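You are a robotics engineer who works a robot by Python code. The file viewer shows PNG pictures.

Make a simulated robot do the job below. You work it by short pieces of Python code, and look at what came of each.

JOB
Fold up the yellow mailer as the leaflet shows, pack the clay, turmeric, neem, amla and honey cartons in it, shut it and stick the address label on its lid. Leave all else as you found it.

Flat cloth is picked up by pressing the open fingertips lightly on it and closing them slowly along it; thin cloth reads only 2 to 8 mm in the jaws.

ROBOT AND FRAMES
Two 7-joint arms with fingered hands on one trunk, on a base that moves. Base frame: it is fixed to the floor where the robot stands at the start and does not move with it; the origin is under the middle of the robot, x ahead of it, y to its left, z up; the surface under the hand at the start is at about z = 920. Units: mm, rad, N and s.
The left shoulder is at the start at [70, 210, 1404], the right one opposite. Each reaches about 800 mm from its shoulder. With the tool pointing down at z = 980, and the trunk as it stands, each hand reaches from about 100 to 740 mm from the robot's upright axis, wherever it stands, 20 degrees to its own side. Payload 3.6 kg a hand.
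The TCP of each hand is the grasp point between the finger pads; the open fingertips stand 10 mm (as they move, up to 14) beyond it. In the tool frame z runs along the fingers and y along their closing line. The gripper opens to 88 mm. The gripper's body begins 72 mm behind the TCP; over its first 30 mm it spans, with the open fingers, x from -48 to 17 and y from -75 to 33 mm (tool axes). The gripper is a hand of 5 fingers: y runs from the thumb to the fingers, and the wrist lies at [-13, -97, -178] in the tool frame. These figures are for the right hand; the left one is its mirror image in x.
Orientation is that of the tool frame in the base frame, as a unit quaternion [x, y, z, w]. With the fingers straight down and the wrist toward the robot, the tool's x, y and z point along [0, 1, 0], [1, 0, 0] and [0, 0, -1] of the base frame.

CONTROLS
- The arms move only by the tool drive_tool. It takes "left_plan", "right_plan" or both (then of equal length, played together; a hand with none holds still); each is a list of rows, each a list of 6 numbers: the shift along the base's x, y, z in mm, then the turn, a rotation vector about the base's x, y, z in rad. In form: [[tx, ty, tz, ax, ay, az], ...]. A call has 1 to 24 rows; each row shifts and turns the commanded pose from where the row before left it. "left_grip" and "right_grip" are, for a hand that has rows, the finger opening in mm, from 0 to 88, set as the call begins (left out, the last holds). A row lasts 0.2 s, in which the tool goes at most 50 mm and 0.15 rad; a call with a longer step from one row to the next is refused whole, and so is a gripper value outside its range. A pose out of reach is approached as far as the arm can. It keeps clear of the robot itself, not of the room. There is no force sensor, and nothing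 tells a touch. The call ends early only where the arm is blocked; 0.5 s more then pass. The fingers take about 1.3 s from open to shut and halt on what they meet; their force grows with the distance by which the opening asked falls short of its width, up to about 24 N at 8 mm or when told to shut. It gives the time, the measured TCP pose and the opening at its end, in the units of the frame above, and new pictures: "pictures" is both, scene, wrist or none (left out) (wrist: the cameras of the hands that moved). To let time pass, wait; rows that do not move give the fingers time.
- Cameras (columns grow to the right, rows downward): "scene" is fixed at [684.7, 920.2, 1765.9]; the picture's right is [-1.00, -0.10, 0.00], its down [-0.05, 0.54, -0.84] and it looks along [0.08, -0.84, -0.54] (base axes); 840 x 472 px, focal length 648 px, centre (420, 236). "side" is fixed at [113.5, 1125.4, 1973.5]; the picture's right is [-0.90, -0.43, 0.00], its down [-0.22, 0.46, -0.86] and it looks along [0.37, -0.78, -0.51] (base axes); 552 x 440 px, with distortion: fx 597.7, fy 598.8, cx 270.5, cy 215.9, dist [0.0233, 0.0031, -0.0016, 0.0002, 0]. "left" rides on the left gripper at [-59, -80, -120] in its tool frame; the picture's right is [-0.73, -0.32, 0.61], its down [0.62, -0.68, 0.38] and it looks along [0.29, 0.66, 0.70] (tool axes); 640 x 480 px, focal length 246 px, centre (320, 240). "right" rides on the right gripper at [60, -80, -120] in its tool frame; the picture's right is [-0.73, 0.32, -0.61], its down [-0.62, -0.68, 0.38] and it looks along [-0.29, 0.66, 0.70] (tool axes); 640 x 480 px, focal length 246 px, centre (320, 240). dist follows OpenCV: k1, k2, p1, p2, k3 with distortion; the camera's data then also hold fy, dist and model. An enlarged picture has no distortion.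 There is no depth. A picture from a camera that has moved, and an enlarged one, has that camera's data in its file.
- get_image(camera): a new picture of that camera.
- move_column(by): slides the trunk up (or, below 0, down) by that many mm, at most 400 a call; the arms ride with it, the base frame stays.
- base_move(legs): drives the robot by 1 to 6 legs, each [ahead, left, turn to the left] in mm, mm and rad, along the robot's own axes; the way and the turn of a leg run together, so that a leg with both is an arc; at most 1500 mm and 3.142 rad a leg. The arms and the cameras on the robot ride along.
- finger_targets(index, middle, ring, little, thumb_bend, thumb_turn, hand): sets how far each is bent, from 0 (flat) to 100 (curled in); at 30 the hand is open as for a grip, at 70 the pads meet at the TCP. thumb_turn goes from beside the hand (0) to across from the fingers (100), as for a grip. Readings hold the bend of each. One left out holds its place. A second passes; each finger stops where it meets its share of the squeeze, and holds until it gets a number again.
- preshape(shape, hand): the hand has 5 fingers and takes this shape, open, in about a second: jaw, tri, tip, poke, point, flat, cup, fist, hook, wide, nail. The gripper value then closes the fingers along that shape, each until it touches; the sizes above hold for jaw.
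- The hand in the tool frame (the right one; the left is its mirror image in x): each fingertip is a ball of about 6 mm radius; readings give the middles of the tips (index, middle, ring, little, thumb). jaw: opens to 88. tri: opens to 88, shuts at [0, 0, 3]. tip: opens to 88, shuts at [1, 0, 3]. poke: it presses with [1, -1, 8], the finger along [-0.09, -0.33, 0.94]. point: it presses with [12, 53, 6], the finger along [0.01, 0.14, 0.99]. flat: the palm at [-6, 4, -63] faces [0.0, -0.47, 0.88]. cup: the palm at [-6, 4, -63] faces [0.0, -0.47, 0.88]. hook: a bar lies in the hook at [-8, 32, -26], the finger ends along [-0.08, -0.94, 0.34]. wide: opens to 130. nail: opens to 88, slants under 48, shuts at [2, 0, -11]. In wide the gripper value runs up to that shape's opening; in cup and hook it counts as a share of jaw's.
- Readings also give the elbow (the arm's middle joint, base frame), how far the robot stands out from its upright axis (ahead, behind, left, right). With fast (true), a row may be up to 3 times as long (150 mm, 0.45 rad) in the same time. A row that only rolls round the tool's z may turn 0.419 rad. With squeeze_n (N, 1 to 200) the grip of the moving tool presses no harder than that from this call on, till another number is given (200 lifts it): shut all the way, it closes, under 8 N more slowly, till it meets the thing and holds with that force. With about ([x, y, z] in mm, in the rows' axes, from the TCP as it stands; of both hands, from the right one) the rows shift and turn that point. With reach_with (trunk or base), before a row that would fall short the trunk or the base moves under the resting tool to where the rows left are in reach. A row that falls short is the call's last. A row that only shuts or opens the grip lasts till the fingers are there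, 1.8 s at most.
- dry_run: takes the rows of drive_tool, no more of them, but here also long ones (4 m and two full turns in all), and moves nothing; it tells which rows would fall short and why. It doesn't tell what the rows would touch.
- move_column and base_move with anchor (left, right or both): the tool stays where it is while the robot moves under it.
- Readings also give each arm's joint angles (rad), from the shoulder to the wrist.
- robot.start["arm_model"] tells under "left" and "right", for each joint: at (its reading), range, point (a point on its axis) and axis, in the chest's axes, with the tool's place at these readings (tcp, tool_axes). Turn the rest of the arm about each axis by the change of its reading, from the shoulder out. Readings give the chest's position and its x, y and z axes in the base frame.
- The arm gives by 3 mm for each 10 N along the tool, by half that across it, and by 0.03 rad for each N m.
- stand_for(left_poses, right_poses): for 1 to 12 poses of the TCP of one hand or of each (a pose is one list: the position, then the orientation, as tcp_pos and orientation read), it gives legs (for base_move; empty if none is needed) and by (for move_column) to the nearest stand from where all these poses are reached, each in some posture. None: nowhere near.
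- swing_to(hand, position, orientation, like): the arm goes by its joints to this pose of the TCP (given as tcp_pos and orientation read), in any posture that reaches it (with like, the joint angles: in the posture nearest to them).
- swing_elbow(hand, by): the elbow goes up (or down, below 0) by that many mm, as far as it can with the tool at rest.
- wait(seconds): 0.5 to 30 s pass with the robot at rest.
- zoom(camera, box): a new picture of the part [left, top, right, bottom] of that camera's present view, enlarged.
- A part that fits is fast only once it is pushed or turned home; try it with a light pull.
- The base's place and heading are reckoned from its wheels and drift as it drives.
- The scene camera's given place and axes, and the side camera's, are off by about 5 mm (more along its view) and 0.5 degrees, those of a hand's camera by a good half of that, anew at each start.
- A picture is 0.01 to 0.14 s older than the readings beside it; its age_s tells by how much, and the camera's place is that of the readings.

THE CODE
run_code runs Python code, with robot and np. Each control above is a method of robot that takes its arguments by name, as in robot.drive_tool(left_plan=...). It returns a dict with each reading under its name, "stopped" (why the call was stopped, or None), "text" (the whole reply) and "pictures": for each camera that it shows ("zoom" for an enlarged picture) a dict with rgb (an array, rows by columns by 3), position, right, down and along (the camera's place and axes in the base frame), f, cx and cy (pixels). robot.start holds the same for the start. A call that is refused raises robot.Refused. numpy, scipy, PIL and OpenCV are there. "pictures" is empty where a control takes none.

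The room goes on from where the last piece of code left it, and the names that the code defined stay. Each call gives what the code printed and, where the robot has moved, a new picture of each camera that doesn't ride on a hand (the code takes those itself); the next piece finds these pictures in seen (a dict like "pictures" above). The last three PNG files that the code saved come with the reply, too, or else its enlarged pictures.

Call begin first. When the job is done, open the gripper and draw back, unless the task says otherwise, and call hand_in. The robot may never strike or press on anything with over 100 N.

Request:
begin()

```text
The code runs in /workdir/runs/start0.
t: 0.0
left_tcp_pos: [565.9, -60.7, 1132.6]
left_orientation: [0.707, 0.708, 0.0, 0.0]
left_grip_width: 87.7
left_shape: jaw
left_bend: [30.0, 30.0, 30.0, 30.0, 30.0, 97.0]
left_fingertips: [[-5.7, 49.5, 2.4], [8.6, 50.3, 2.7], [23.3, 49.4, 0.6], [36.3, 48.0, -15.8], [0.4, -50.2, 1.5]]
left_joint angles: [1.478, 0.143, -1.747, 1.478, 0.836, -1.283, 1.517]
left_elbow: [377.9, 226.3, 1372.7]
right_tcp_pos: [347.8, -449.5, 1088.4]
right_orientation: [0.707, 0.707, -0.001, 0.0]
right_grip_width: 87.8
right_shape: jaw
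right_bend: [30.0, 30.0, 30.0, 30.0, 30.0, 97.0]
right_fingertips: [[5.4, 49.1, 2.1], [-9.0, 49.6, 2.9], [-22.8, 49.4, 0.1], [-36.3, 47.8, -16.1], [0.6, -49.6, 1.2]]
right_joint angles: [-0.52, 0.635, 0.689, 2.149, 0.929, -1.269, -0.112]
right_elbow: [-27.6, -406.2, 1190.1]
trunk travel left (down, up): [-940.0, 0.0]
robot x, y, heading: [2.0, 1.9, -0.001]
stands out: [629.0, 267.0, 286.0, 506.0]
chest position: [2.5, -1.7, 1403.5]
chest axes: [[1.0, 0.0, -0.0021], [0.0, 1.0, 0.0015], [0.0021, -0.0015, 1.0]]
at 0 s; pictures: scene, side
```

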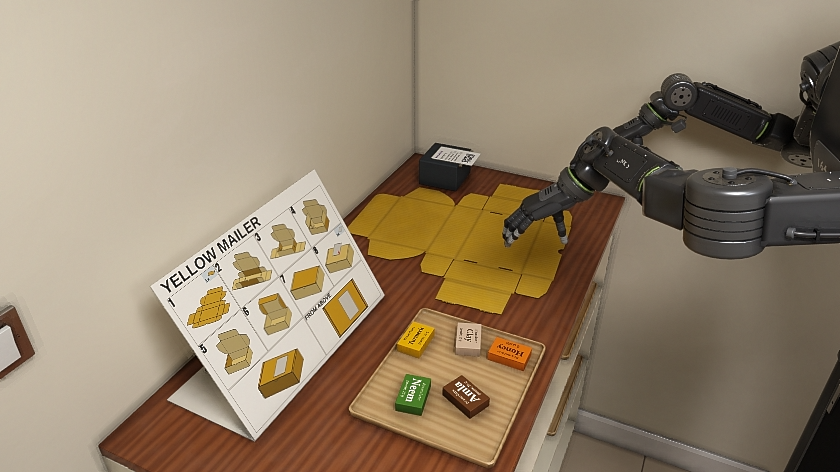

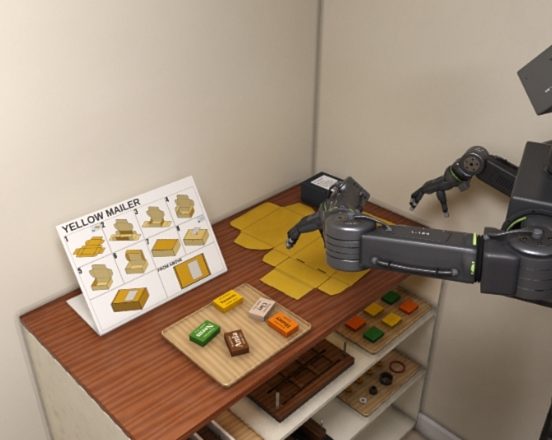

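```python
from PIL import Image
import os
def sv(p,name,s=1):
    im=Image.fromarray(np.asarray(p['rgb']).astype(np.uint8))
    if s!=1: im=im.resize((int(im.width*s),int(im.height*s)),Image.LANCZOS)
    im.save(name); 
z=robot.zoom(camera='scene',box=[140,160,400,450]); sv(z['pictures']['zoom'],'a.png')
print(z['text'])
z=robot.zoom(camera='scene',box=[330,120,630,330]); sv(z['pictures']['zoom'],'b.png')
l=robot.get_image(camera='left'); sv(l['pictures']['left'],'c.png')
print(robot.start['arm_model'])
print(os.getcwd())
```

```text
1.63 times; it has an f, cx and cy of its own
{'left': {'at': [1.47847, 0.14242, -1.74795, 1.47882, 0.83566, -1.28247, 1.51756], 'range': [[-1.15192, 2.96706], [-0.40143, 2.56563], [-2.56563, 2.56563], [0.03491, 2.51327], [-2.86234, 2.86234], [-1.41372, 1.41372], [-3.00197, 3.00197]], 'point': [[67.1, 144.5, 0.1], [67.1, 212.4, 0.0], [157.8, 225.5, -8.3], [373.1, 227.5, -32.9], [421.3, 145.0, -53.1], [463.5, -44.6, -91.5], [496.7, -44.7, -135.3]], 'axis': [[0.0, -1.0, 0.0015], [0.0901, 0.0015, 0.9959], [-0.9858, -0.1418, 0.0894], [-0.1136, 0.1729, -0.9784], [-0.2133, 0.9575, 0.194], [-0.7959, -0.0551, -0.6029], [-0.6038, 0.0009, 0.7971]], 'slides': [False, False, False, False, False, False, False], 'tcp': [560.8, -57.5, -269.1], 'tool_axes': [[-0.0009, 1.0, -0.0019], [1.0, 0.0009, 0.0025], [0.0025, -0.0019, -1.0]]}, 'right': {'at': [-0.51958, 0.63513, 0.68958, 2.14798, 0.92886, -1.2692, -0.1117], 'range': [[-1.15192, 2.96706], [-0.40143, 2.56563], [-2.56563, 2.56563], [0.03491, 2.51327], [-2.86234, 2.86234], [-1.41372, 1.41372], [-3.00197, 3.00197]], 'point': [[67.1, -140.2, 0.5], [67.1, -208.2, 0.6], [30.5, -262.9, -63.7], [-30.1, -405.4, -215.3], [61.0, -437.8, -201.8], [246.3, -458.6, -135.0], [279.5, -458.7, -178.9]], 'axis': [[0.0, -1.0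, 0.0015], [-0.8691, 0.0007, 0.4947], [-0.3982, -0.5943, -0.6987], [-0.3265, -0.62, 0.7135], [0.9356, -0.1049, 0.337], [-0.0881, -0.994, -0.0649], [0.6043, -0.0015, -0.7968]], 'slides': [False, False, False, False, False, False, False], 'tcp': [343.7, -446.4, -312.6], 'tool_axes': [[-0.0007, 1.0, -0.0025], [1.0, 0.0007, 0.0031], [0.0031, -0.0025, -1.0]]}}
/workdir/runs/start0
at 0 s; pictures: a.png, b.png, c.png
```

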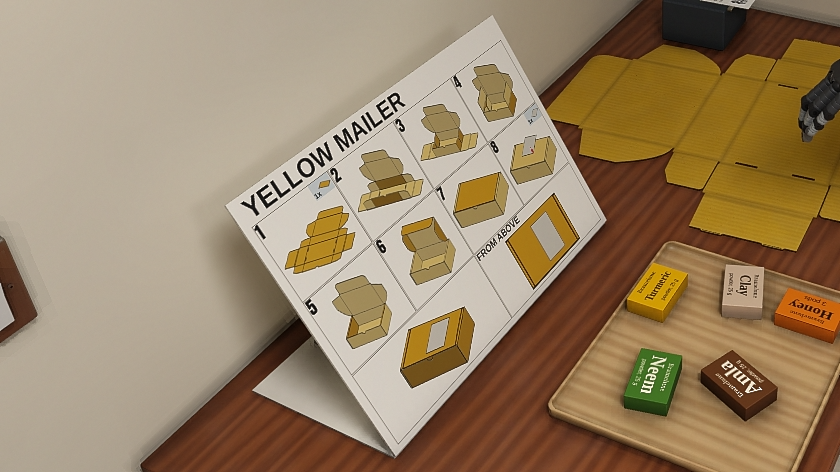

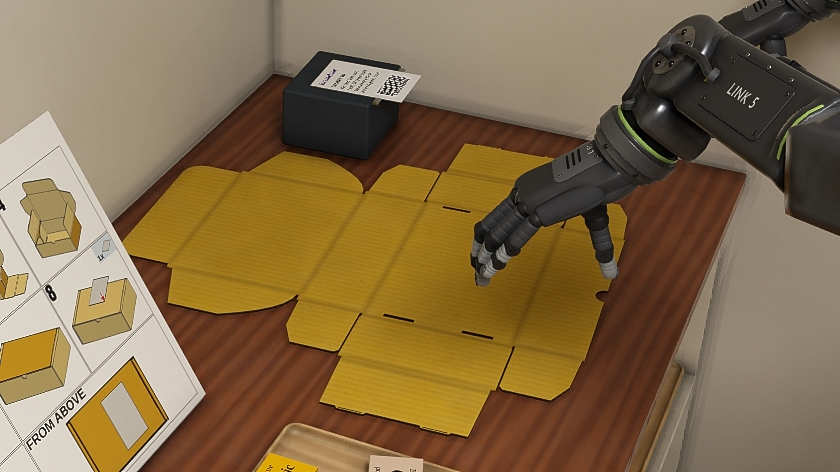

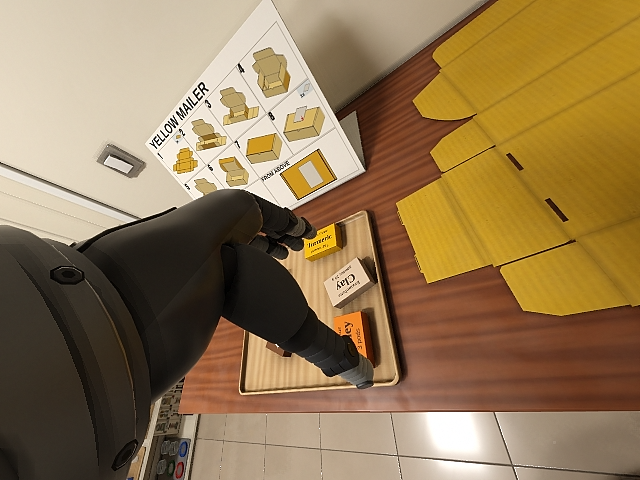

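```python
z=robot.zoom(camera='scene',box=[160,240,290,340]); sv(z['pictures']['zoom'],'a.png',1.5)
z=robot.zoom(camera='scene',box=[250,185,380,285]); sv(z['pictures']['zoom'],'b.png',1.5)
z=robot.zoom(camera='left',box=[150,20,370,220]); sv(z['pictures']['zoom'],'c.png',2); print(z['text'], z['pictures']['zoom']['rgb'].shape)
```

```text
2.40 times; it has an f, cx and cy of its own (480, 640, 3)
at 0 s; pictures: a.png, b.png, c.png
```

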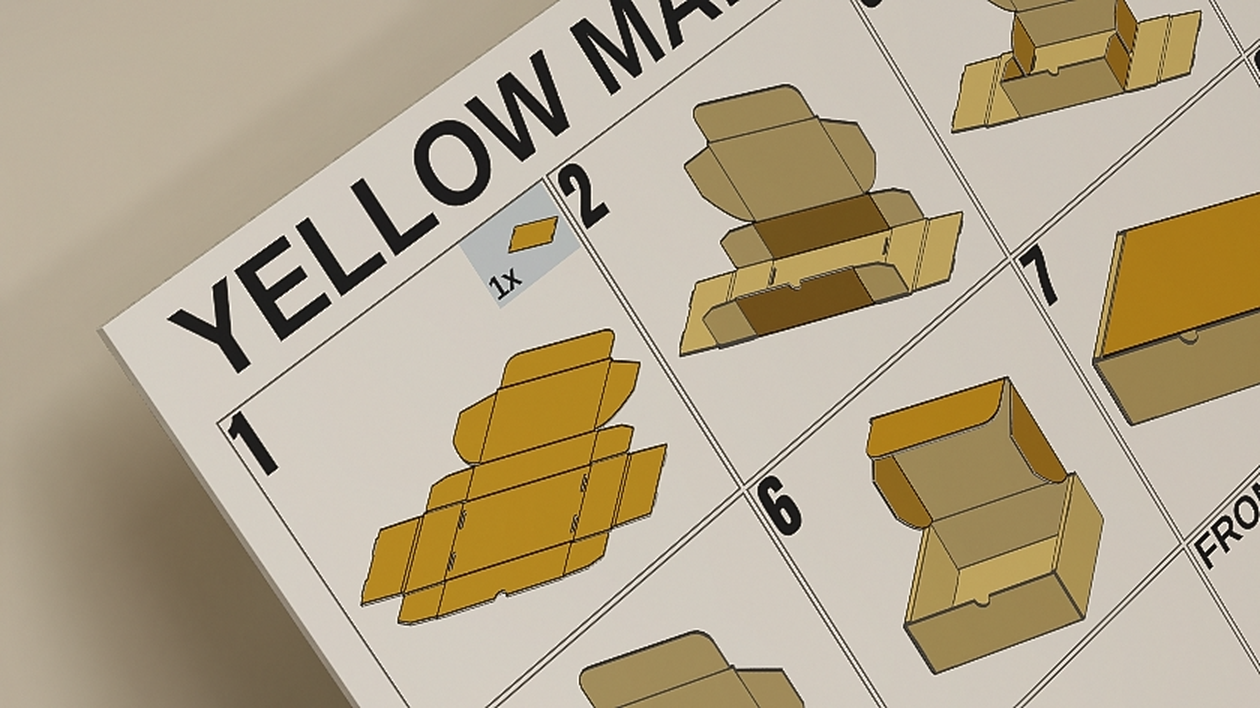

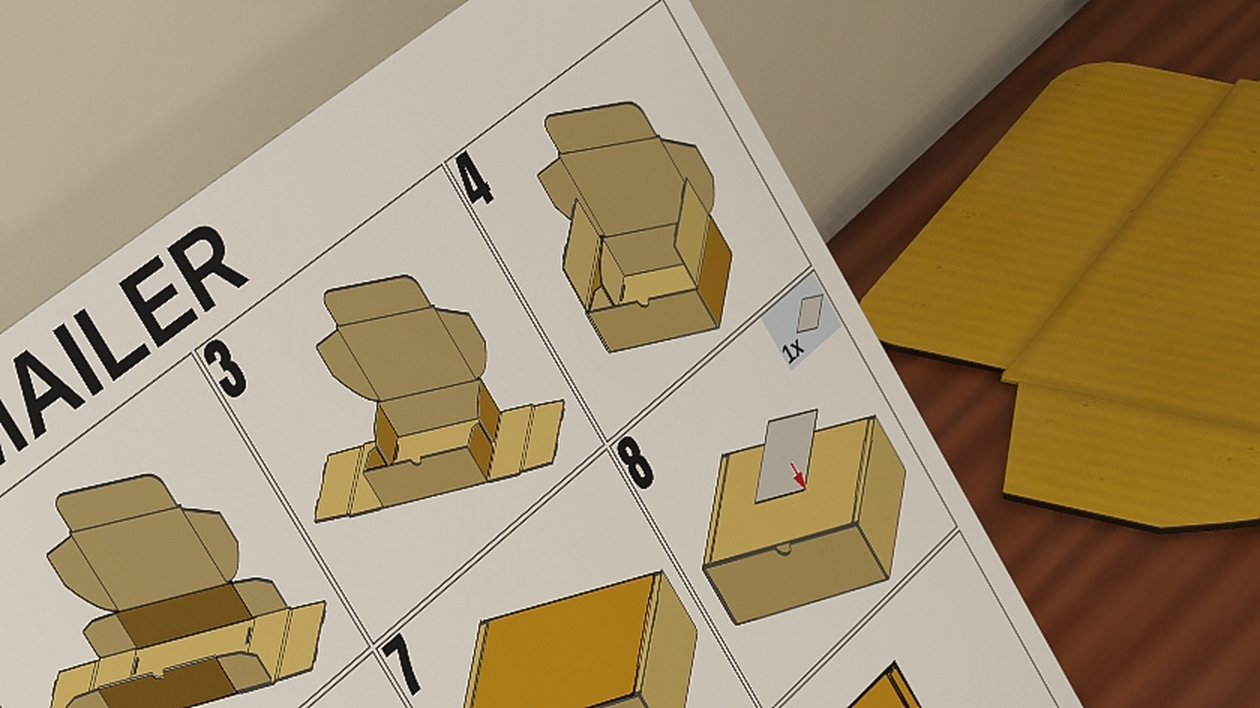

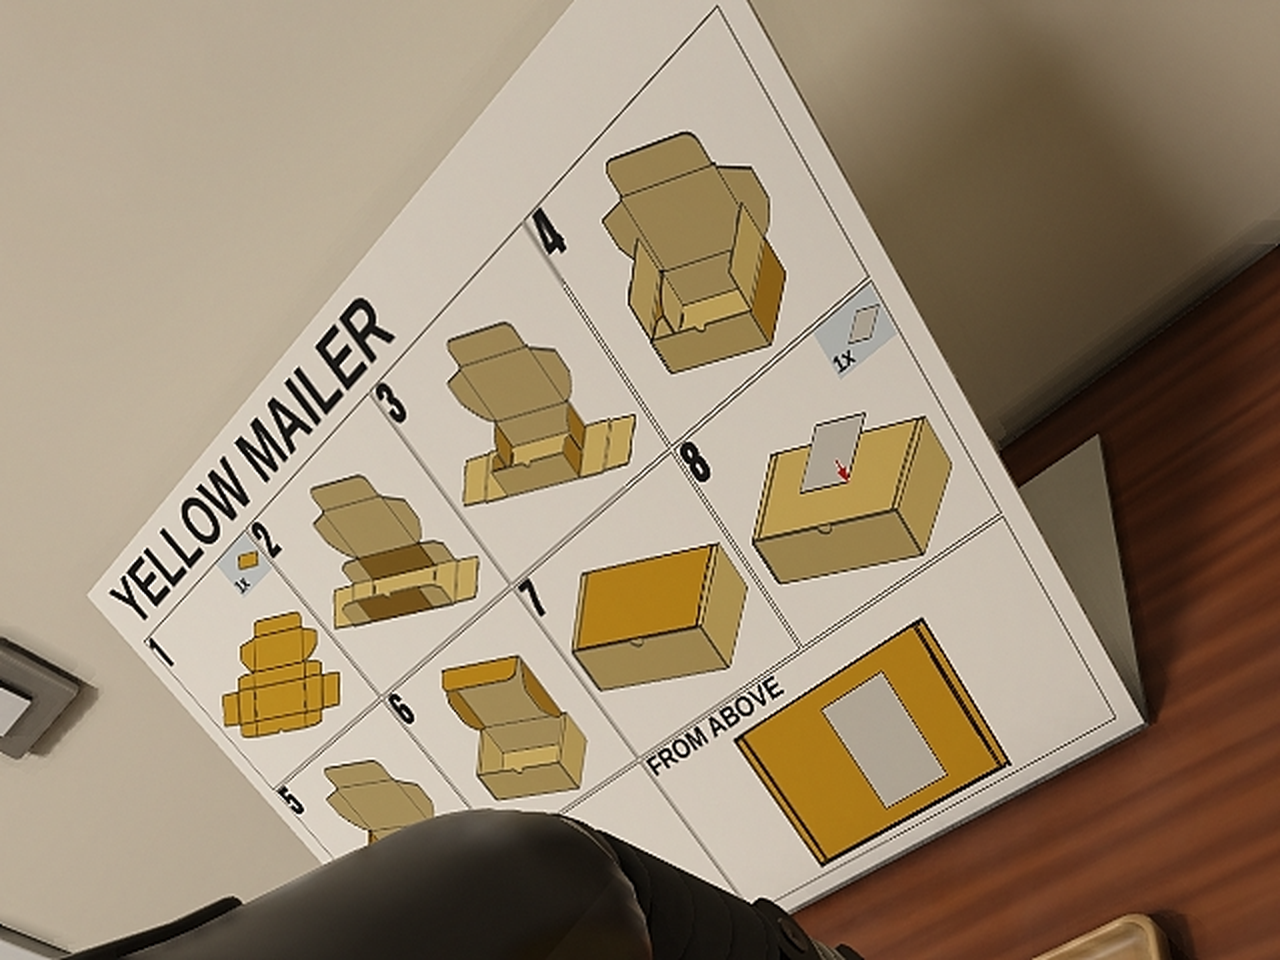

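```python
z=robot.zoom(camera='scene',box=[200,280,340,410]); sv(z['pictures']['zoom'],'a.png',1.5)
z=robot.zoom(camera='scene',box=[290,230,390,345]); sv(z['pictures']['zoom'],'b.png',1.5)
r=robot.get_image(camera='right'); sv(r['pictures']['right'],'c.png',2)
for k,p in robot.start['pictures'].items(): print(k,{a:b for a,b in p.items() if a!='rgb'})
print({a:b for a,b in r['pictures']['right'].items() if a!='rgb'})
print(robot.start.keys())
import time
```

```text
scene {'position': array([ 684.7,  920.2, 1765.9]), 'right': array([-0.9953, -0.0965,  0.    ]), 'down': array([-0.0523,  0.5391, -0.8406]), 'along': array([ 0.0812, -0.8367, -0.5416]), 'f': 648.4, 'cx': 420.0, 'cy': 236.0, 'age_s': 0.05}
right {'position': array([ 269.1, -389.9, 1210.4]), 'right': array([ 0.324 , -0.7256,  0.6071]), 'down': array([-0.6805, -0.6245, -0.3832]), 'along': array([ 0.6572, -0.289 , -0.6962]), 'f': 246.5, 'cx': 320.0, 'cy': 240.0, 'age_s': 0.025}
left {'position': array([ 485.6, -120. , 1253.2]), 'right': array([-0.3238, -0.7254, -0.6074]), 'down': array([-0.6815,  0.6242, -0.382 ]), 'along': array([ 0.6563,  0.2902, -0.6965]), 'f': 246.5, 'cx': 320.0, 'cy': 240.0, 'age_s': 0.019}
side {'position': array([ 113.5, 1125.4, 1973.5]), 'right': array([-0.9027, -0.4302,  0.    ]), 'down': array([-0.2191,  0.4597, -0.8606]), 'along': array([ 0.3703, -0.7769, -0.5092]), 'f': 597.7, 'cx': 270.5, 'cy': 215.9, 'fy': 598.8, 'dist': array([ 0.0233,  0.0031, -0.0016,  0.0002,  0.    ]), 'model': 'radial', 'age_s': 0.028}
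{'position': array([ 269.1, -389.9, 1210.4]), 'right': array([ 0.324 , -0.7256,  0.6071]), 'down': array([-0.6805, -0.6245, -0.3832]), 'along': array([ 0.6572, -0.289 , -0.6962]), 'f': 246.5, 'cx': 320.0, 'cy': 240.0, 'age_s': 0.025}
dict_keys(['stopped', 'text', 't', 'left_tcp_pos', 'left_orientation', 'left_grip_width', 'left_shape', 'left_bend', 'left_fingertips', 'left_joint angles', 'left_elbow', 'right_tcp_pos', 'right_orientation', 'right_grip_width', 'right_shape', 'right_bend', 'right_fingertips', 'right_joint angles', 'right_elbow', 'trunk travel left (down, up)', 'robot x, y, heading', 'stands out', 'chest position', 'chest axes', 'pictures', 'arm_model'])
at 0 s; pictures: a.png, b.png, c.png
```

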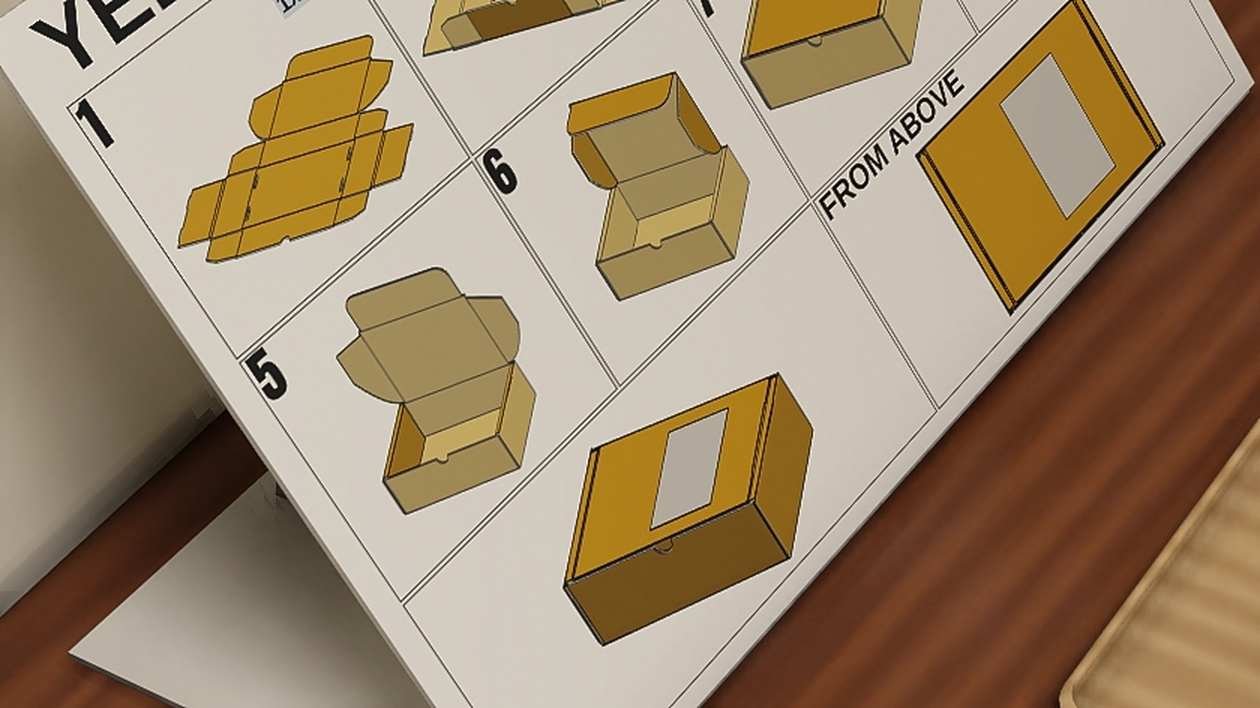

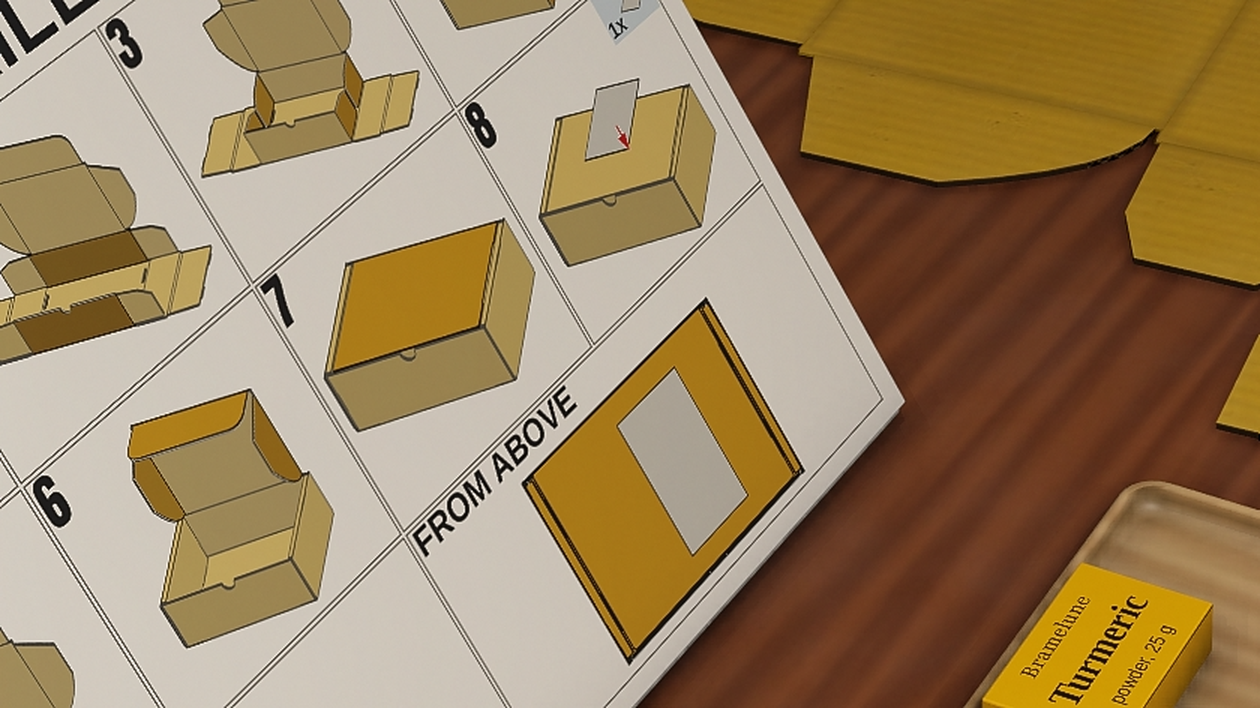

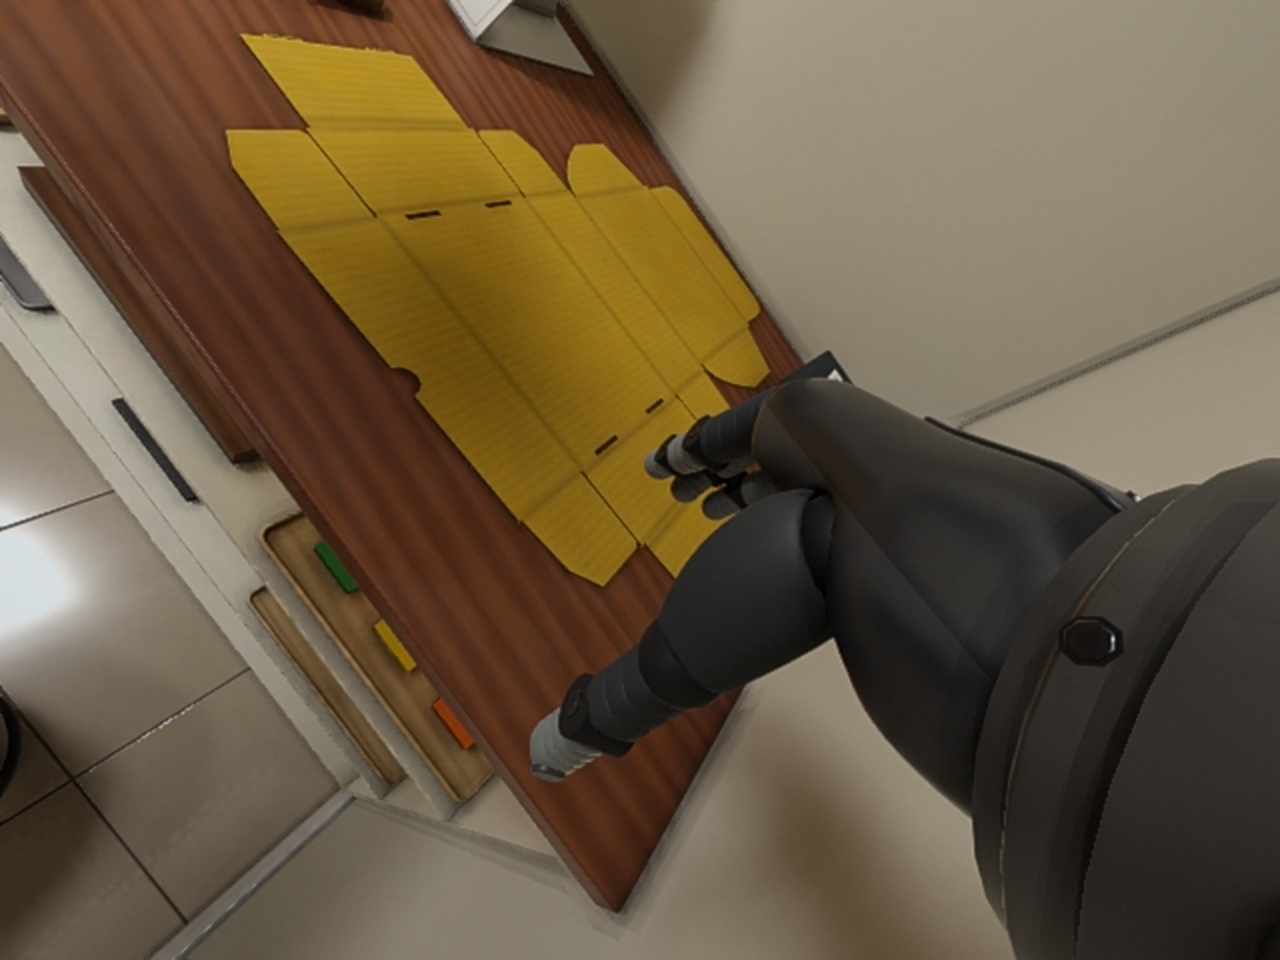

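```python
import cv2
from scipy.spatial.transform import Rotation as Rot
from PIL import ImageDraw
np.set_printoptions(precision=2,suppress=True,linewidth=160)
def proj(p,X):
    X=np.asarray(X,float); d=X-np.asarray(p['position'])
    x=d@np.asarray(p['right']); y=d@np.asarray(p['down']); z=d@np.asarray(p['along'])
    a=x/z;b=y/z
    if 'dist' in p and p['dist'] is not None:
        k1,k2,p1,p2,k3=p['dist']; r2=a*a+b*b; s=1+k1*r2+k2*r2*r2+k3*r2**3
        a,b=a*s+2*p1*a*b+p2*(r2+2*a*a), b*s+p1*(r2+2*b*b)+2*p2*a*b
    u=p['cx']+p['f']*a; v=p['cy']+p.get('fy',p['f'])*b
    u=np.where(z>0,u,-1e5)
    return np.stack([u,v],-1)
def ray(p,u,v):
    a=(u-p['cx'])/p['f']; b=(v-p['cy'])/p.get('fy',p['f'])
    d=np.asarray(p['along'])+a*np.asarray(p['right'])+b*np.asarray(p['down'])
    return np.asarray(p['position'],float),d/np.linalg.norm(d)
def bp(p,u,v,z=920):
    o,d=ray(p,u,v); return o+d*(z-o[2])/d[2]
def tri(obs):
    A=np.zeros((3,3));b=np.zeros(3)
    for p,u,v in obs:
        o,d=ray(p,u,v); M=np.eye(3)-np.outer(d,d); A+=M;b+=M@o
    X=np.linalg.solve(A,b)
    return X,[round(float(np.linalg.norm(np.cross(X-ray(p,u,v)[0],ray(p,u,v)[1]))),1) for p,u,v in obs]
def ortho(p,z,x0,x1,y0,y1,s=2,grid=50,name=None):
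    # up = +x, left=+y
    H=int((x1-x0)*s);W=int((y1-y0)*s)
    X=x1-(np.arange(H)+.5)/s; Y=y1-(np.arange(W)+.5)/s
    P=np.stack([X[:,None]+0*Y[None],Y[None]+0*X[:,None],np.full((H,W),z)],-1)
    uv=proj(p,P).astype(np.float32)-0.5
    im=cv2.remap(np.asarray(p['rgb']).astype(np.uint8),uv[...,0],uv[...,1],cv2.INTER_CUBIC)
    im=Image.fromarray(im); d=ImageDraw.Draw(im,'RGBA')
    if grid:
        for x in range(int(np.ceil(x0/grid)*grid),int(x1)+1,grid):
            r=(x1-x)*s; d.line([0,r,W,r],fill=(0,255,255,70)); d.text((2,r),str(x),fill=(255,255,255,255))
        for y in range(int(np.ceil(y0/grid)*grid),int(y1)+1,grid):
            c=(y1-y)*s; d.line([c,0,c,H],fill=(0,255,255,70)); d.text((c+2,2),str(y),fill=(255,255,255,255))
    if name: im.save(name)
    return im
zs=robot.zoom(camera='scene',box=[330,120,630,330])['pictures']['zoom']
ortho(zs,922,380,950,-650,50,1.6,name='a.png')
ortho(r['pictures']['right'],922,380,950,-650,50,1.6,name='b.png')
ortho(l['pictures']['left'],922,380,950,-400,300,1.6,name='c.png')
```

```text
at 0 s; pictures: a.png, b.png, c.png
```

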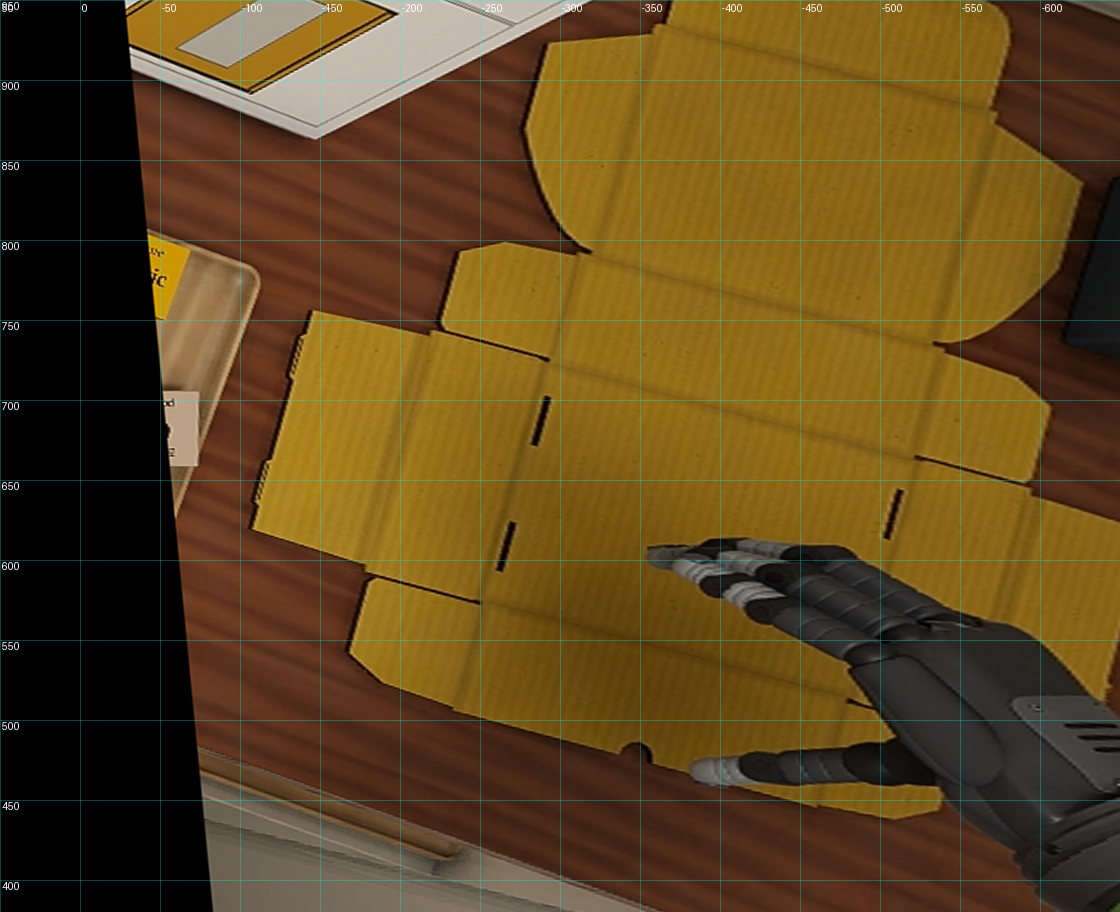

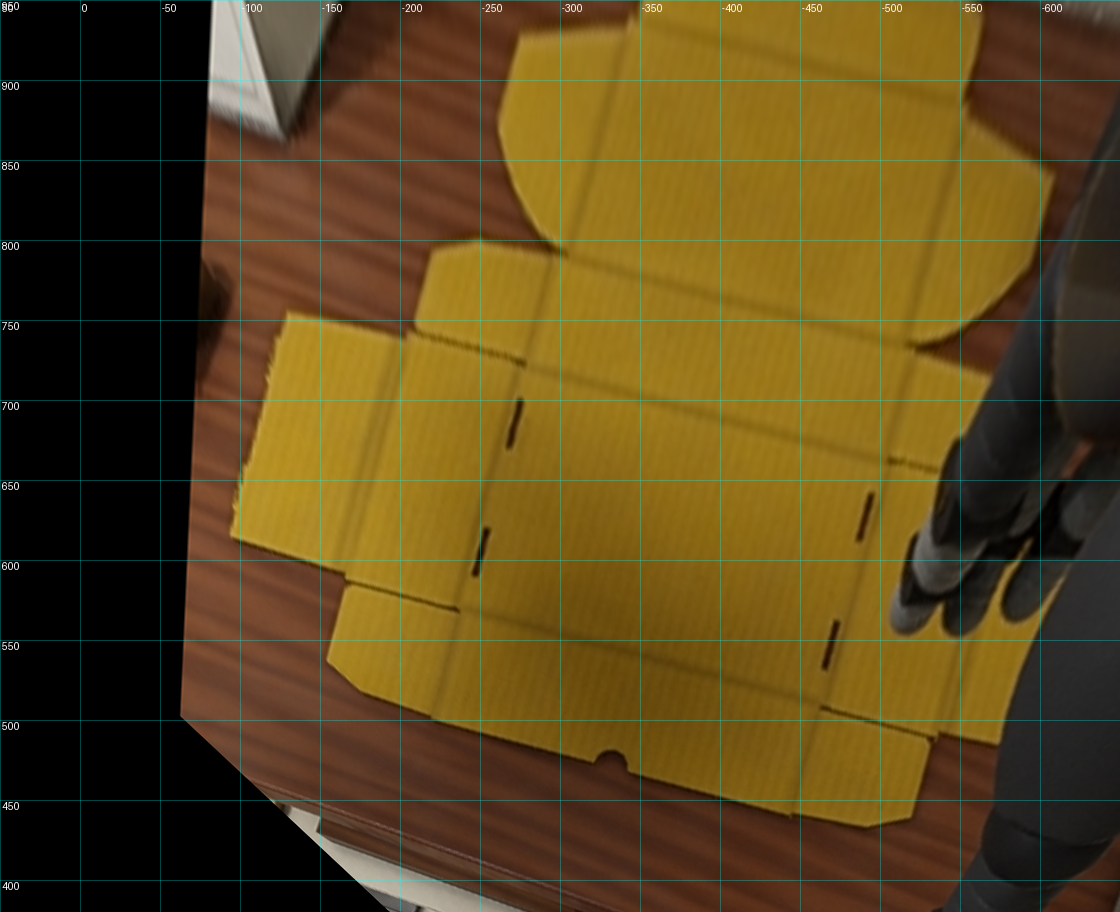

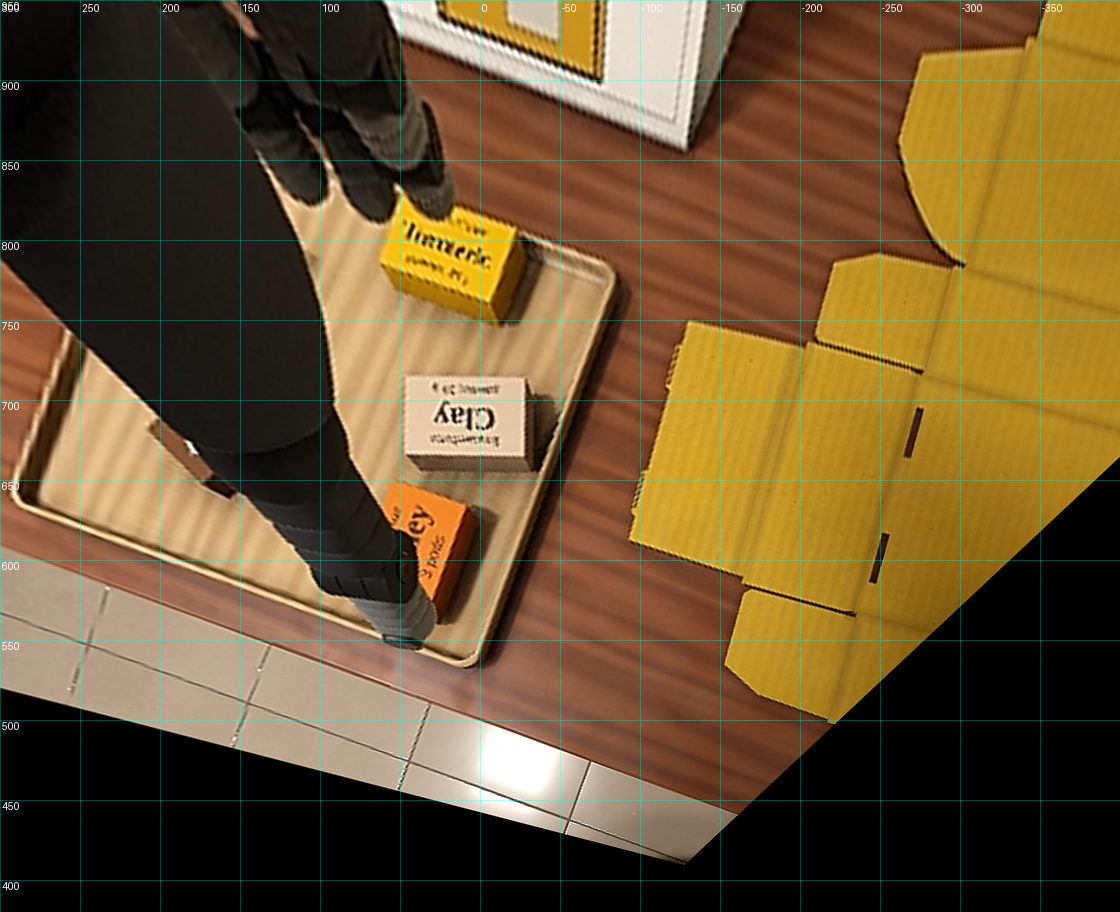

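```python
S0=robot.get_image(camera='scene')['pictures']['scene']
ortho(S0,920,100,1350,-1050,650,0.8,grid=100,name='a.png')
sd=robot.get_image(camera='side')['pictures']['side']; sv(sd,'b.png',2)
z=robot.zoom(camera='scene',box=[400,125,500,200]); sv(z['pictures']['zoom'],'c.png',1.5)
```

```text
at 0 s; pictures: a.png, b.png, c.png
```

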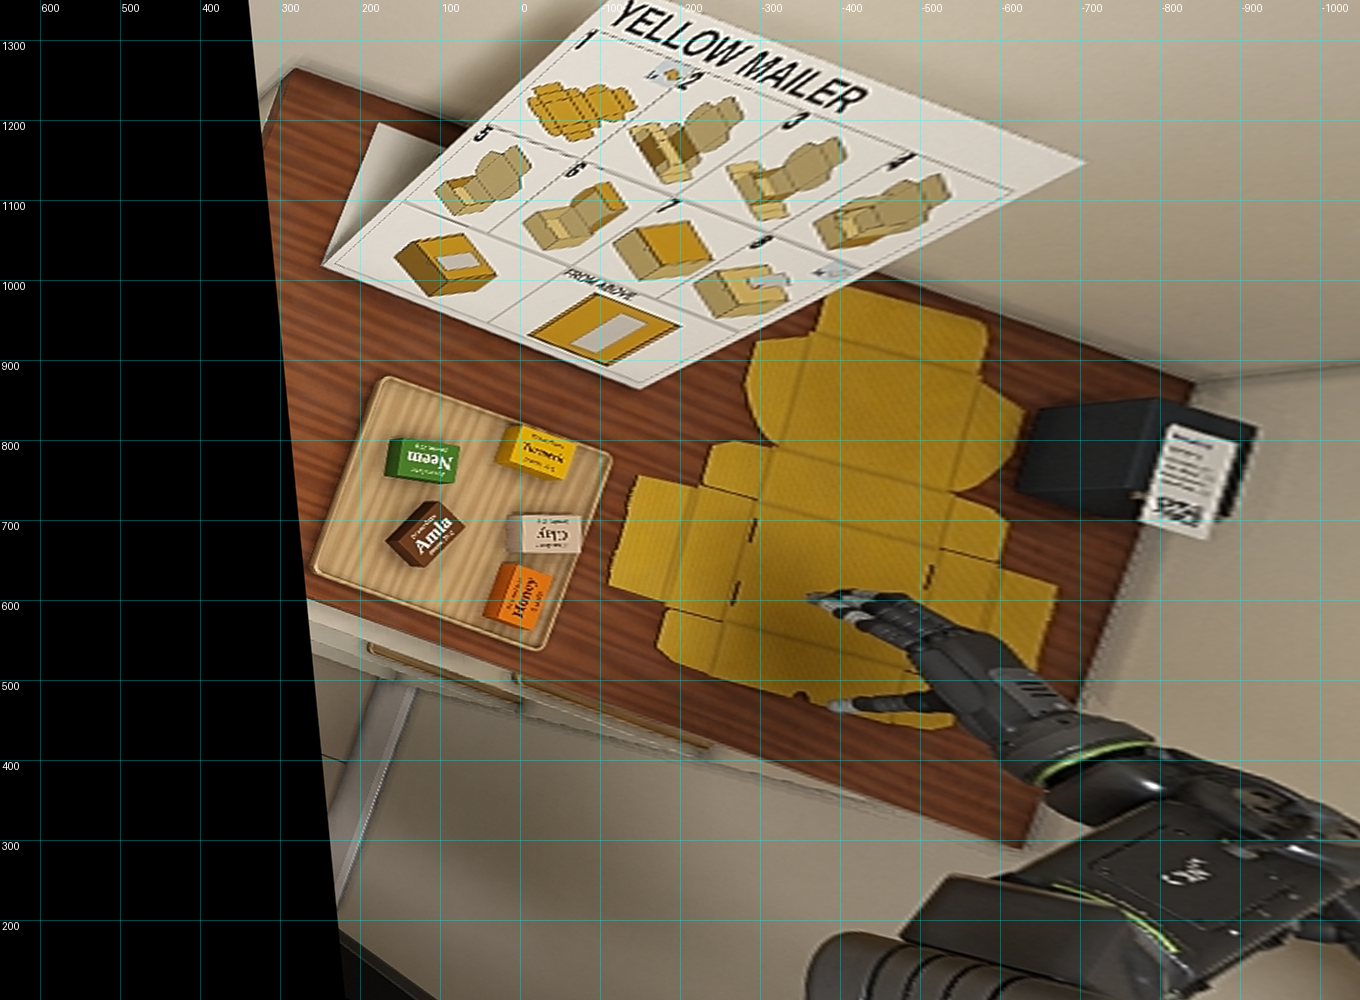

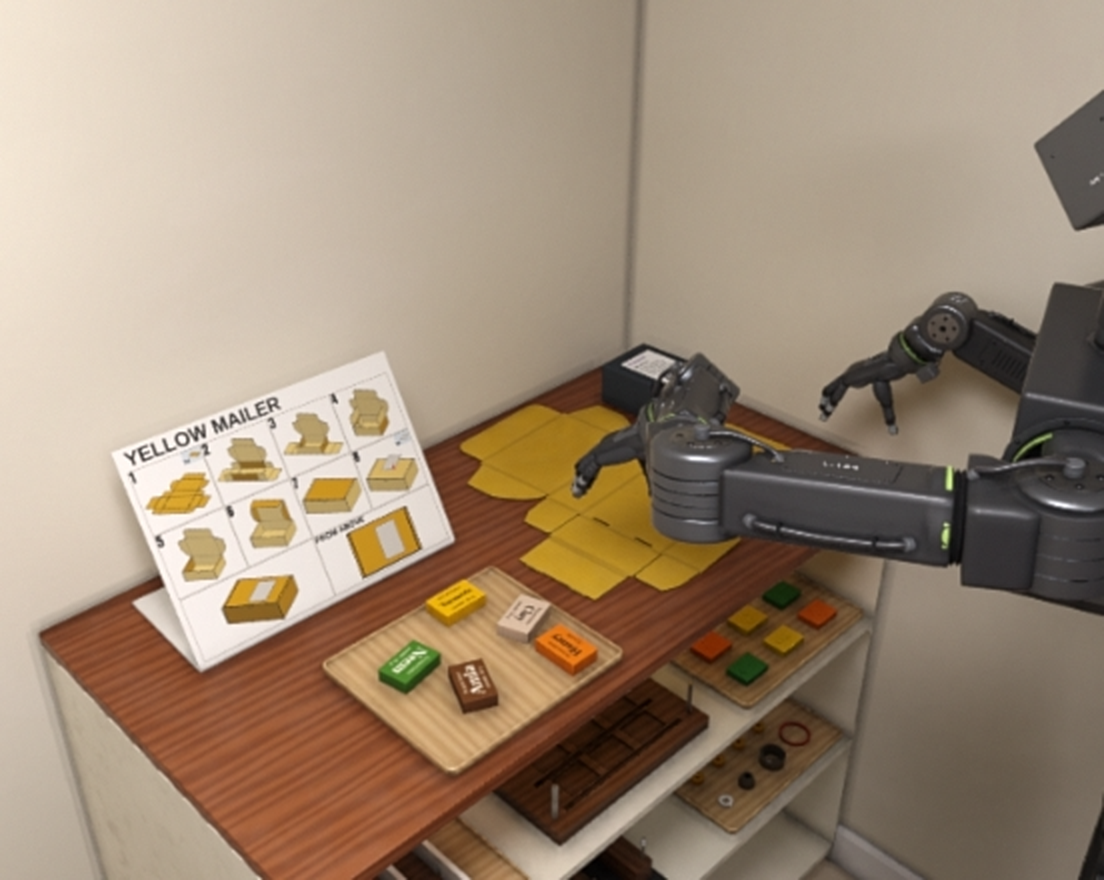

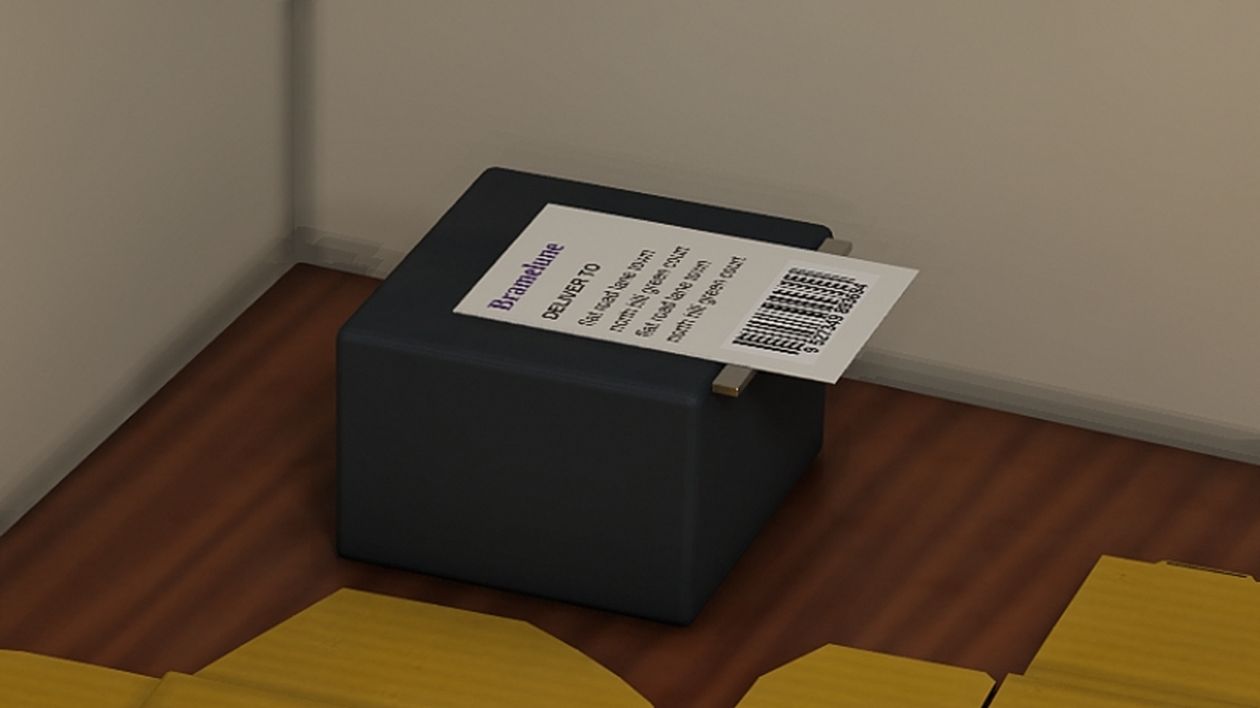

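```python
from scipy.spatial.transform import Slerp
ST={'r':robot.start}
CMD={}
def meas(h,r=None):
    r=r or ST['r']; return np.array(r[h+'_tcp_pos'],float),Rot.from_quat(r[h+'_orientation'])
def sync(*hs):
    for h in hs or ('left','right'): CMD[h]=meas(h)
sync()
def upd(r):
    if 'left_tcp_pos' in r: ST['r']=r
    return r
TH=np.radians(-20.0)
RT=Rot.from_euler('z',TH)   # table frame (a ahead, b left)
def T2W(p): return RT.apply(np.asarray(p,float))
def W2T(p): return RT.inv().apply(np.asarray(p,float))
R0=Rot.from_matrix(np.array([[0,1,0],[1,0,0],[0,0,-1.]]).T)
def rows_for(start,wps,ns):
    p,R=start; rows=[]
    for (q,Q),n in zip(wps,ns):
        dp=(np.asarray(q,float)-p)/n; dr=(Q*R.inv()).as_rotvec()/n
        rows+=[list(dp)+list(dr)]*n; p,R=np.asarray(q,float),Q
    return rows
def plan(L,Rr,v,w):
    W={h:x for h,x in (('left',L),('right',Rr)) if x is not None}
    for h in W:
        if isinstance(W[h],tuple): W[h]=[W[h]]
    m=max(len(x) for x in W.values())
    for h in W: W[h]=list(W[h])+[W[h][-1]]*(m-len(W[h]))
    ns=[]
    for i in range(m):
        n=1
        for h in W:
            p,R=CMD[h] if i==0 else W[h][i-1]; q,Q=W[h][i]
            n=max(n,int(np.ceil(np.linalg.norm(np.asarray(q)-p)/v-1e-6)),int(np.ceil((Q*R.inv()).magnitude()/w-1e-6)))
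        ns.append(n)
    return {h:rows_for(CMD[h],W[h],ns) for h in W}
def go(L=None,R=None,v=35,w=0.12,lg=None,rg=None,quiet=False,**kw):
    rows=plan(L,R,v,w); N=len(next(iter(rows.values())))
    for i in range(0,N,24):
        a={h+'_plan':[[float(c) for c in x] for x in rows[h][i:i+24]] for h in rows}
        if i==0:
            if lg is not None:a['left_grip']=lg
            if rg is not None:a['right_grip']=rg
        r=upd(robot.drive_tool(**a,**kw))
        for h in rows:
            p,Q=CMD[h]
            for x in rows[h][i:i+24]: p=p+np.array(x[:3]); Q=Rot.from_rotvec(x[3:])*Q
            CMD[h]=(p,Q)
        if r['stopped']:
            print('STOPPED',r['stopped']); print(r['text'][:600]); sync(*rows.keys()); rep(*rows.keys()); raise RuntimeError('stopped')
    if not quiet: rep(*rows.keys())
    return r
def rep(*hs):
    r=ST['r']
    for h in hs or ('left','right'):
        p,Q=meas(h); e=W2T(p-CMD[h][0]); er=W2T((Q*CMD[h][1].inv()).as_rotvec())
        print(h[0].upper(),'t%.0f'%r['t'],'T',W2T(p).round(1),'err',e.round(1),'rot',np.degrees(er).round(1),'g',r[h+'_grip_width'],'elbT',W2T(r[h+'_elbow']).round(0),'q',np.round(r[h+'_joint angles'],2))
def dry(L=None,R=None,v=50,w=0.15):
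    rows=plan(L,R,1e9,1e9)
    r=robot.dry_run(**{h+'_plan':[[float(c) for c in x] for x in rows[h]] for h in rows}); print(r['text'][:700]); return r
def img(c): return robot.get_image(camera=c)['pictures'][c]
def zoom(c,box): return robot.zoom(camera=c,box=[int(x) for x in box])['pictures']['zoom']
dry(L=([480,120,1150],R0),R=([380,-230,1150],R0))
go(L=([480,120,1150],R0),R=([380,-230,1150],R0))
print(ST['r']['text'])
```

```text
right hand would fall short: row 1 (row 1: joint 4 at its end (1 is at the shoulder); short by 58.0 mm and 0.0 rad; the last pose is in reach with the trunk moved by -200.0 mm; with reach_with the robot looks for a place from which the rows are in reach)
left fingertips at the last pose, as now bent (base frame): [[527.0, 116.0, 1149.0], [528.0, 130.0, 1148.0], [528.0, 144.0, 1151.0], [526.0, 157.0, 1167.0], [428.0, 121.0, 1150.0]]
right fingertips at the last pose, as now bent (base frame): [[428.0, -224.0, 1149.0], [429.0, -238.0, 1148.0], [429.0, -252.0, 1151.0], [427.0, -265.0, 1167.0], [329.0, -229.0, 1150.0]]
STOPPED stopped in row 3 (right hand): the arm was blocked; the commanded pose is now the measured one
t: 1.1
left_tcp_pos: [551.3, -29.0, 1134.9]
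left_orientation: [0.708, 0.706, 0.002, 0.0]
left_grip_width: 87.7
left_shape: jaw
left_bend: [30.0, 30.0, 30.0, 30.0, 30.0, 97.0]
left_fingertips: [[-5.7, 49.5, 2.4], [8.6, 50.3, 2.7], [23.3, 49.4, 0.6], [36.3, 48.0, -15.8], [0.4, -50.2, 1.5]]
left_joint angles: [1.587, 0.236, -1.874, 1.635, 0.881, -1.229, 1.623]
left_elbow: [375.5, 255.3, 1400.2]
right_tcp_pos: [356.6, -412.0, 1098.8]
right_orientation: [0.707, 0.707, -0.001, -0.001]
right_grip_width: 87.8
right_shape: jaw
right_bend: [30.0, 30.0, 30.0, 30.0, 30.0, 97.0]
right_fingertips: [[5.4, 49
L t1 T [ 528.   161.3 1134.9] err [0. 0. 0.] rot [0. 0. 0.] g 87.7 elbT [ 266.  368. 1400.] q [ 1.59  0.24 -1.87  1.64  0.88 -1.23  1.62]
R t1 T [ 476.  -265.2 1098.8] err [0. 0. 0.] rot [0. 0. 0.] g 87.8 elbT [ 118. -411. 1207.] q [-0.57  0.73  0.6   2.26  0.87 -1.23  0.1 ]
Traceback (most recent call last):
  File "code6", line 64, in <module>
    go(L=([480,120,1150],R0),R=([380,-230,1150],R0))
    ~~^^^^^^^^^^^^^^^^^^^^^^^^^^^^^^^^^^^^^^^^^^^^^^
  File "code6", line 50, in go
    print('STOPPED',r['stopped']); print(r['text'][:600]); sync(*rows.keys()); rep(*rows.keys()); raise RuntimeError('stopped')
                                                                                                  ^^^^^^^^^^^^^^^^^^^^^^^^^^^^^
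RuntimeError: stopped
at 1 s; pictures: scene, side
```

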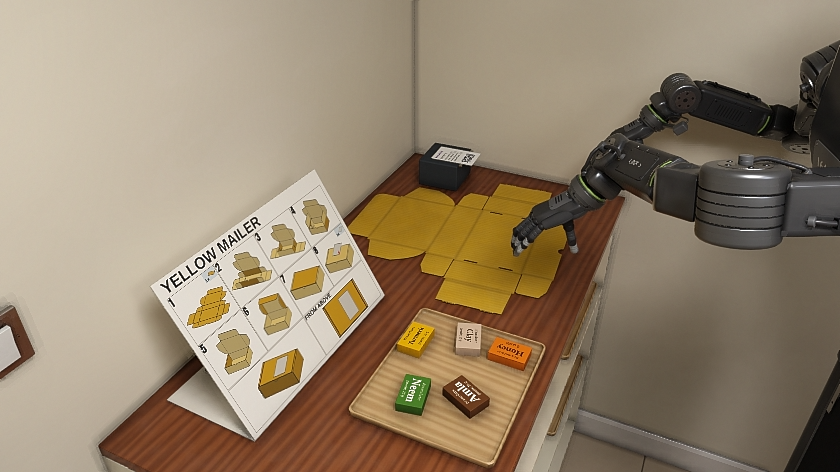

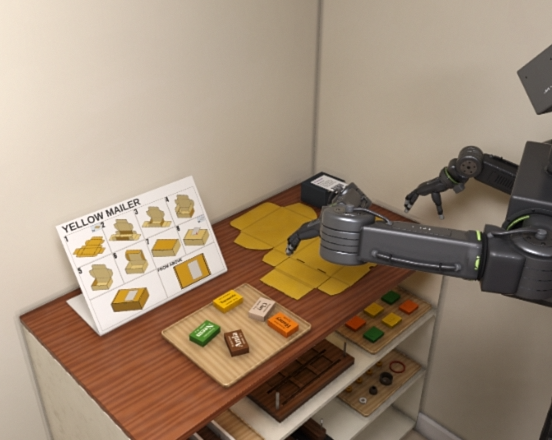

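```python
print(ST['r']['text'])
sv(zoom('scene',[620,30,840,200]),'a.png',1.3)
sv(zoom('side',[380,100,552,260]),'b.png',2)
rr=img('right'); sv(rr,'c.png',1.5)
for nm,u,v in [('back right corner',415.5,153),('front right',625,197),('back left',100,447)]:
    print(nm,W2T(bp(S0,u,v,920)))
```

```text
t: 1.1
left_tcp_pos: [551.3, -29.0, 1134.9]
left_orientation: [0.708, 0.706, 0.002, 0.0]
left_grip_width: 87.7
left_shape: jaw
left_bend: [30.0, 30.0, 30.0, 30.0, 30.0, 97.0]
left_fingertips: [[-5.7, 49.5, 2.4], [8.6, 50.3, 2.7], [23.3, 49.4, 0.6], [36.3, 48.0, -15.8], [0.4, -50.2, 1.5]]
left_joint angles: [1.587, 0.236, -1.874, 1.635, 0.881, -1.229, 1.623]
left_elbow: [375.5, 255.3, 1400.2]
right_tcp_pos: [356.6, -412.0, 1098.8]
right_orientation: [0.707, 0.707, -0.001, -0.001]
right_grip_width: 87.8
right_shape: jaw
right_bend: [30.0, 30.0, 30.0, 30.0, 30.0, 97.0]
right_fingertips: [[5.4, 49.1, 2.1], [-9.0, 49.6, 2.9], [-22.8, 49.4, 0.1], [-36.3, 47.8, -16.1], [0.6, -49.6, 1.2]]
right_joint angles: [-0.569, 0.728, 0.604, 2.257, 0.873, -1.234, 0.098]
right_elbow: [-29.5, -426.5, 1206.6]
left joints allow a turn about the tool's z of: [2.269, -1.222]
right joints allow a turn about the tool's z of: [0.524, -1.571]
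trunk travel left (down, up): [-940.0, 0.0]
robot x, y, heading: [2.0, 1.9, -0.001]
stands out: [616.0, 267.0, 317.0, 503.0]
chest position: [4.4, -2.1, 1404.8]
chest axes: [[1.0, 0.0, -0.0026], [0.0, 1.0, 0.0019], [0.0026, -0.0019, 1.0]]
stopped in row 3 (right hand): the arm was blocked; the commanded pose is now the measured one
back right corner [1105.64 -495.54  920.  ]
front right [ 485.88 -493.14  920.  ]
back left [1088.06  697.61  920.  ]
at 1 s; pictures: a.png, b.png, c.png
```

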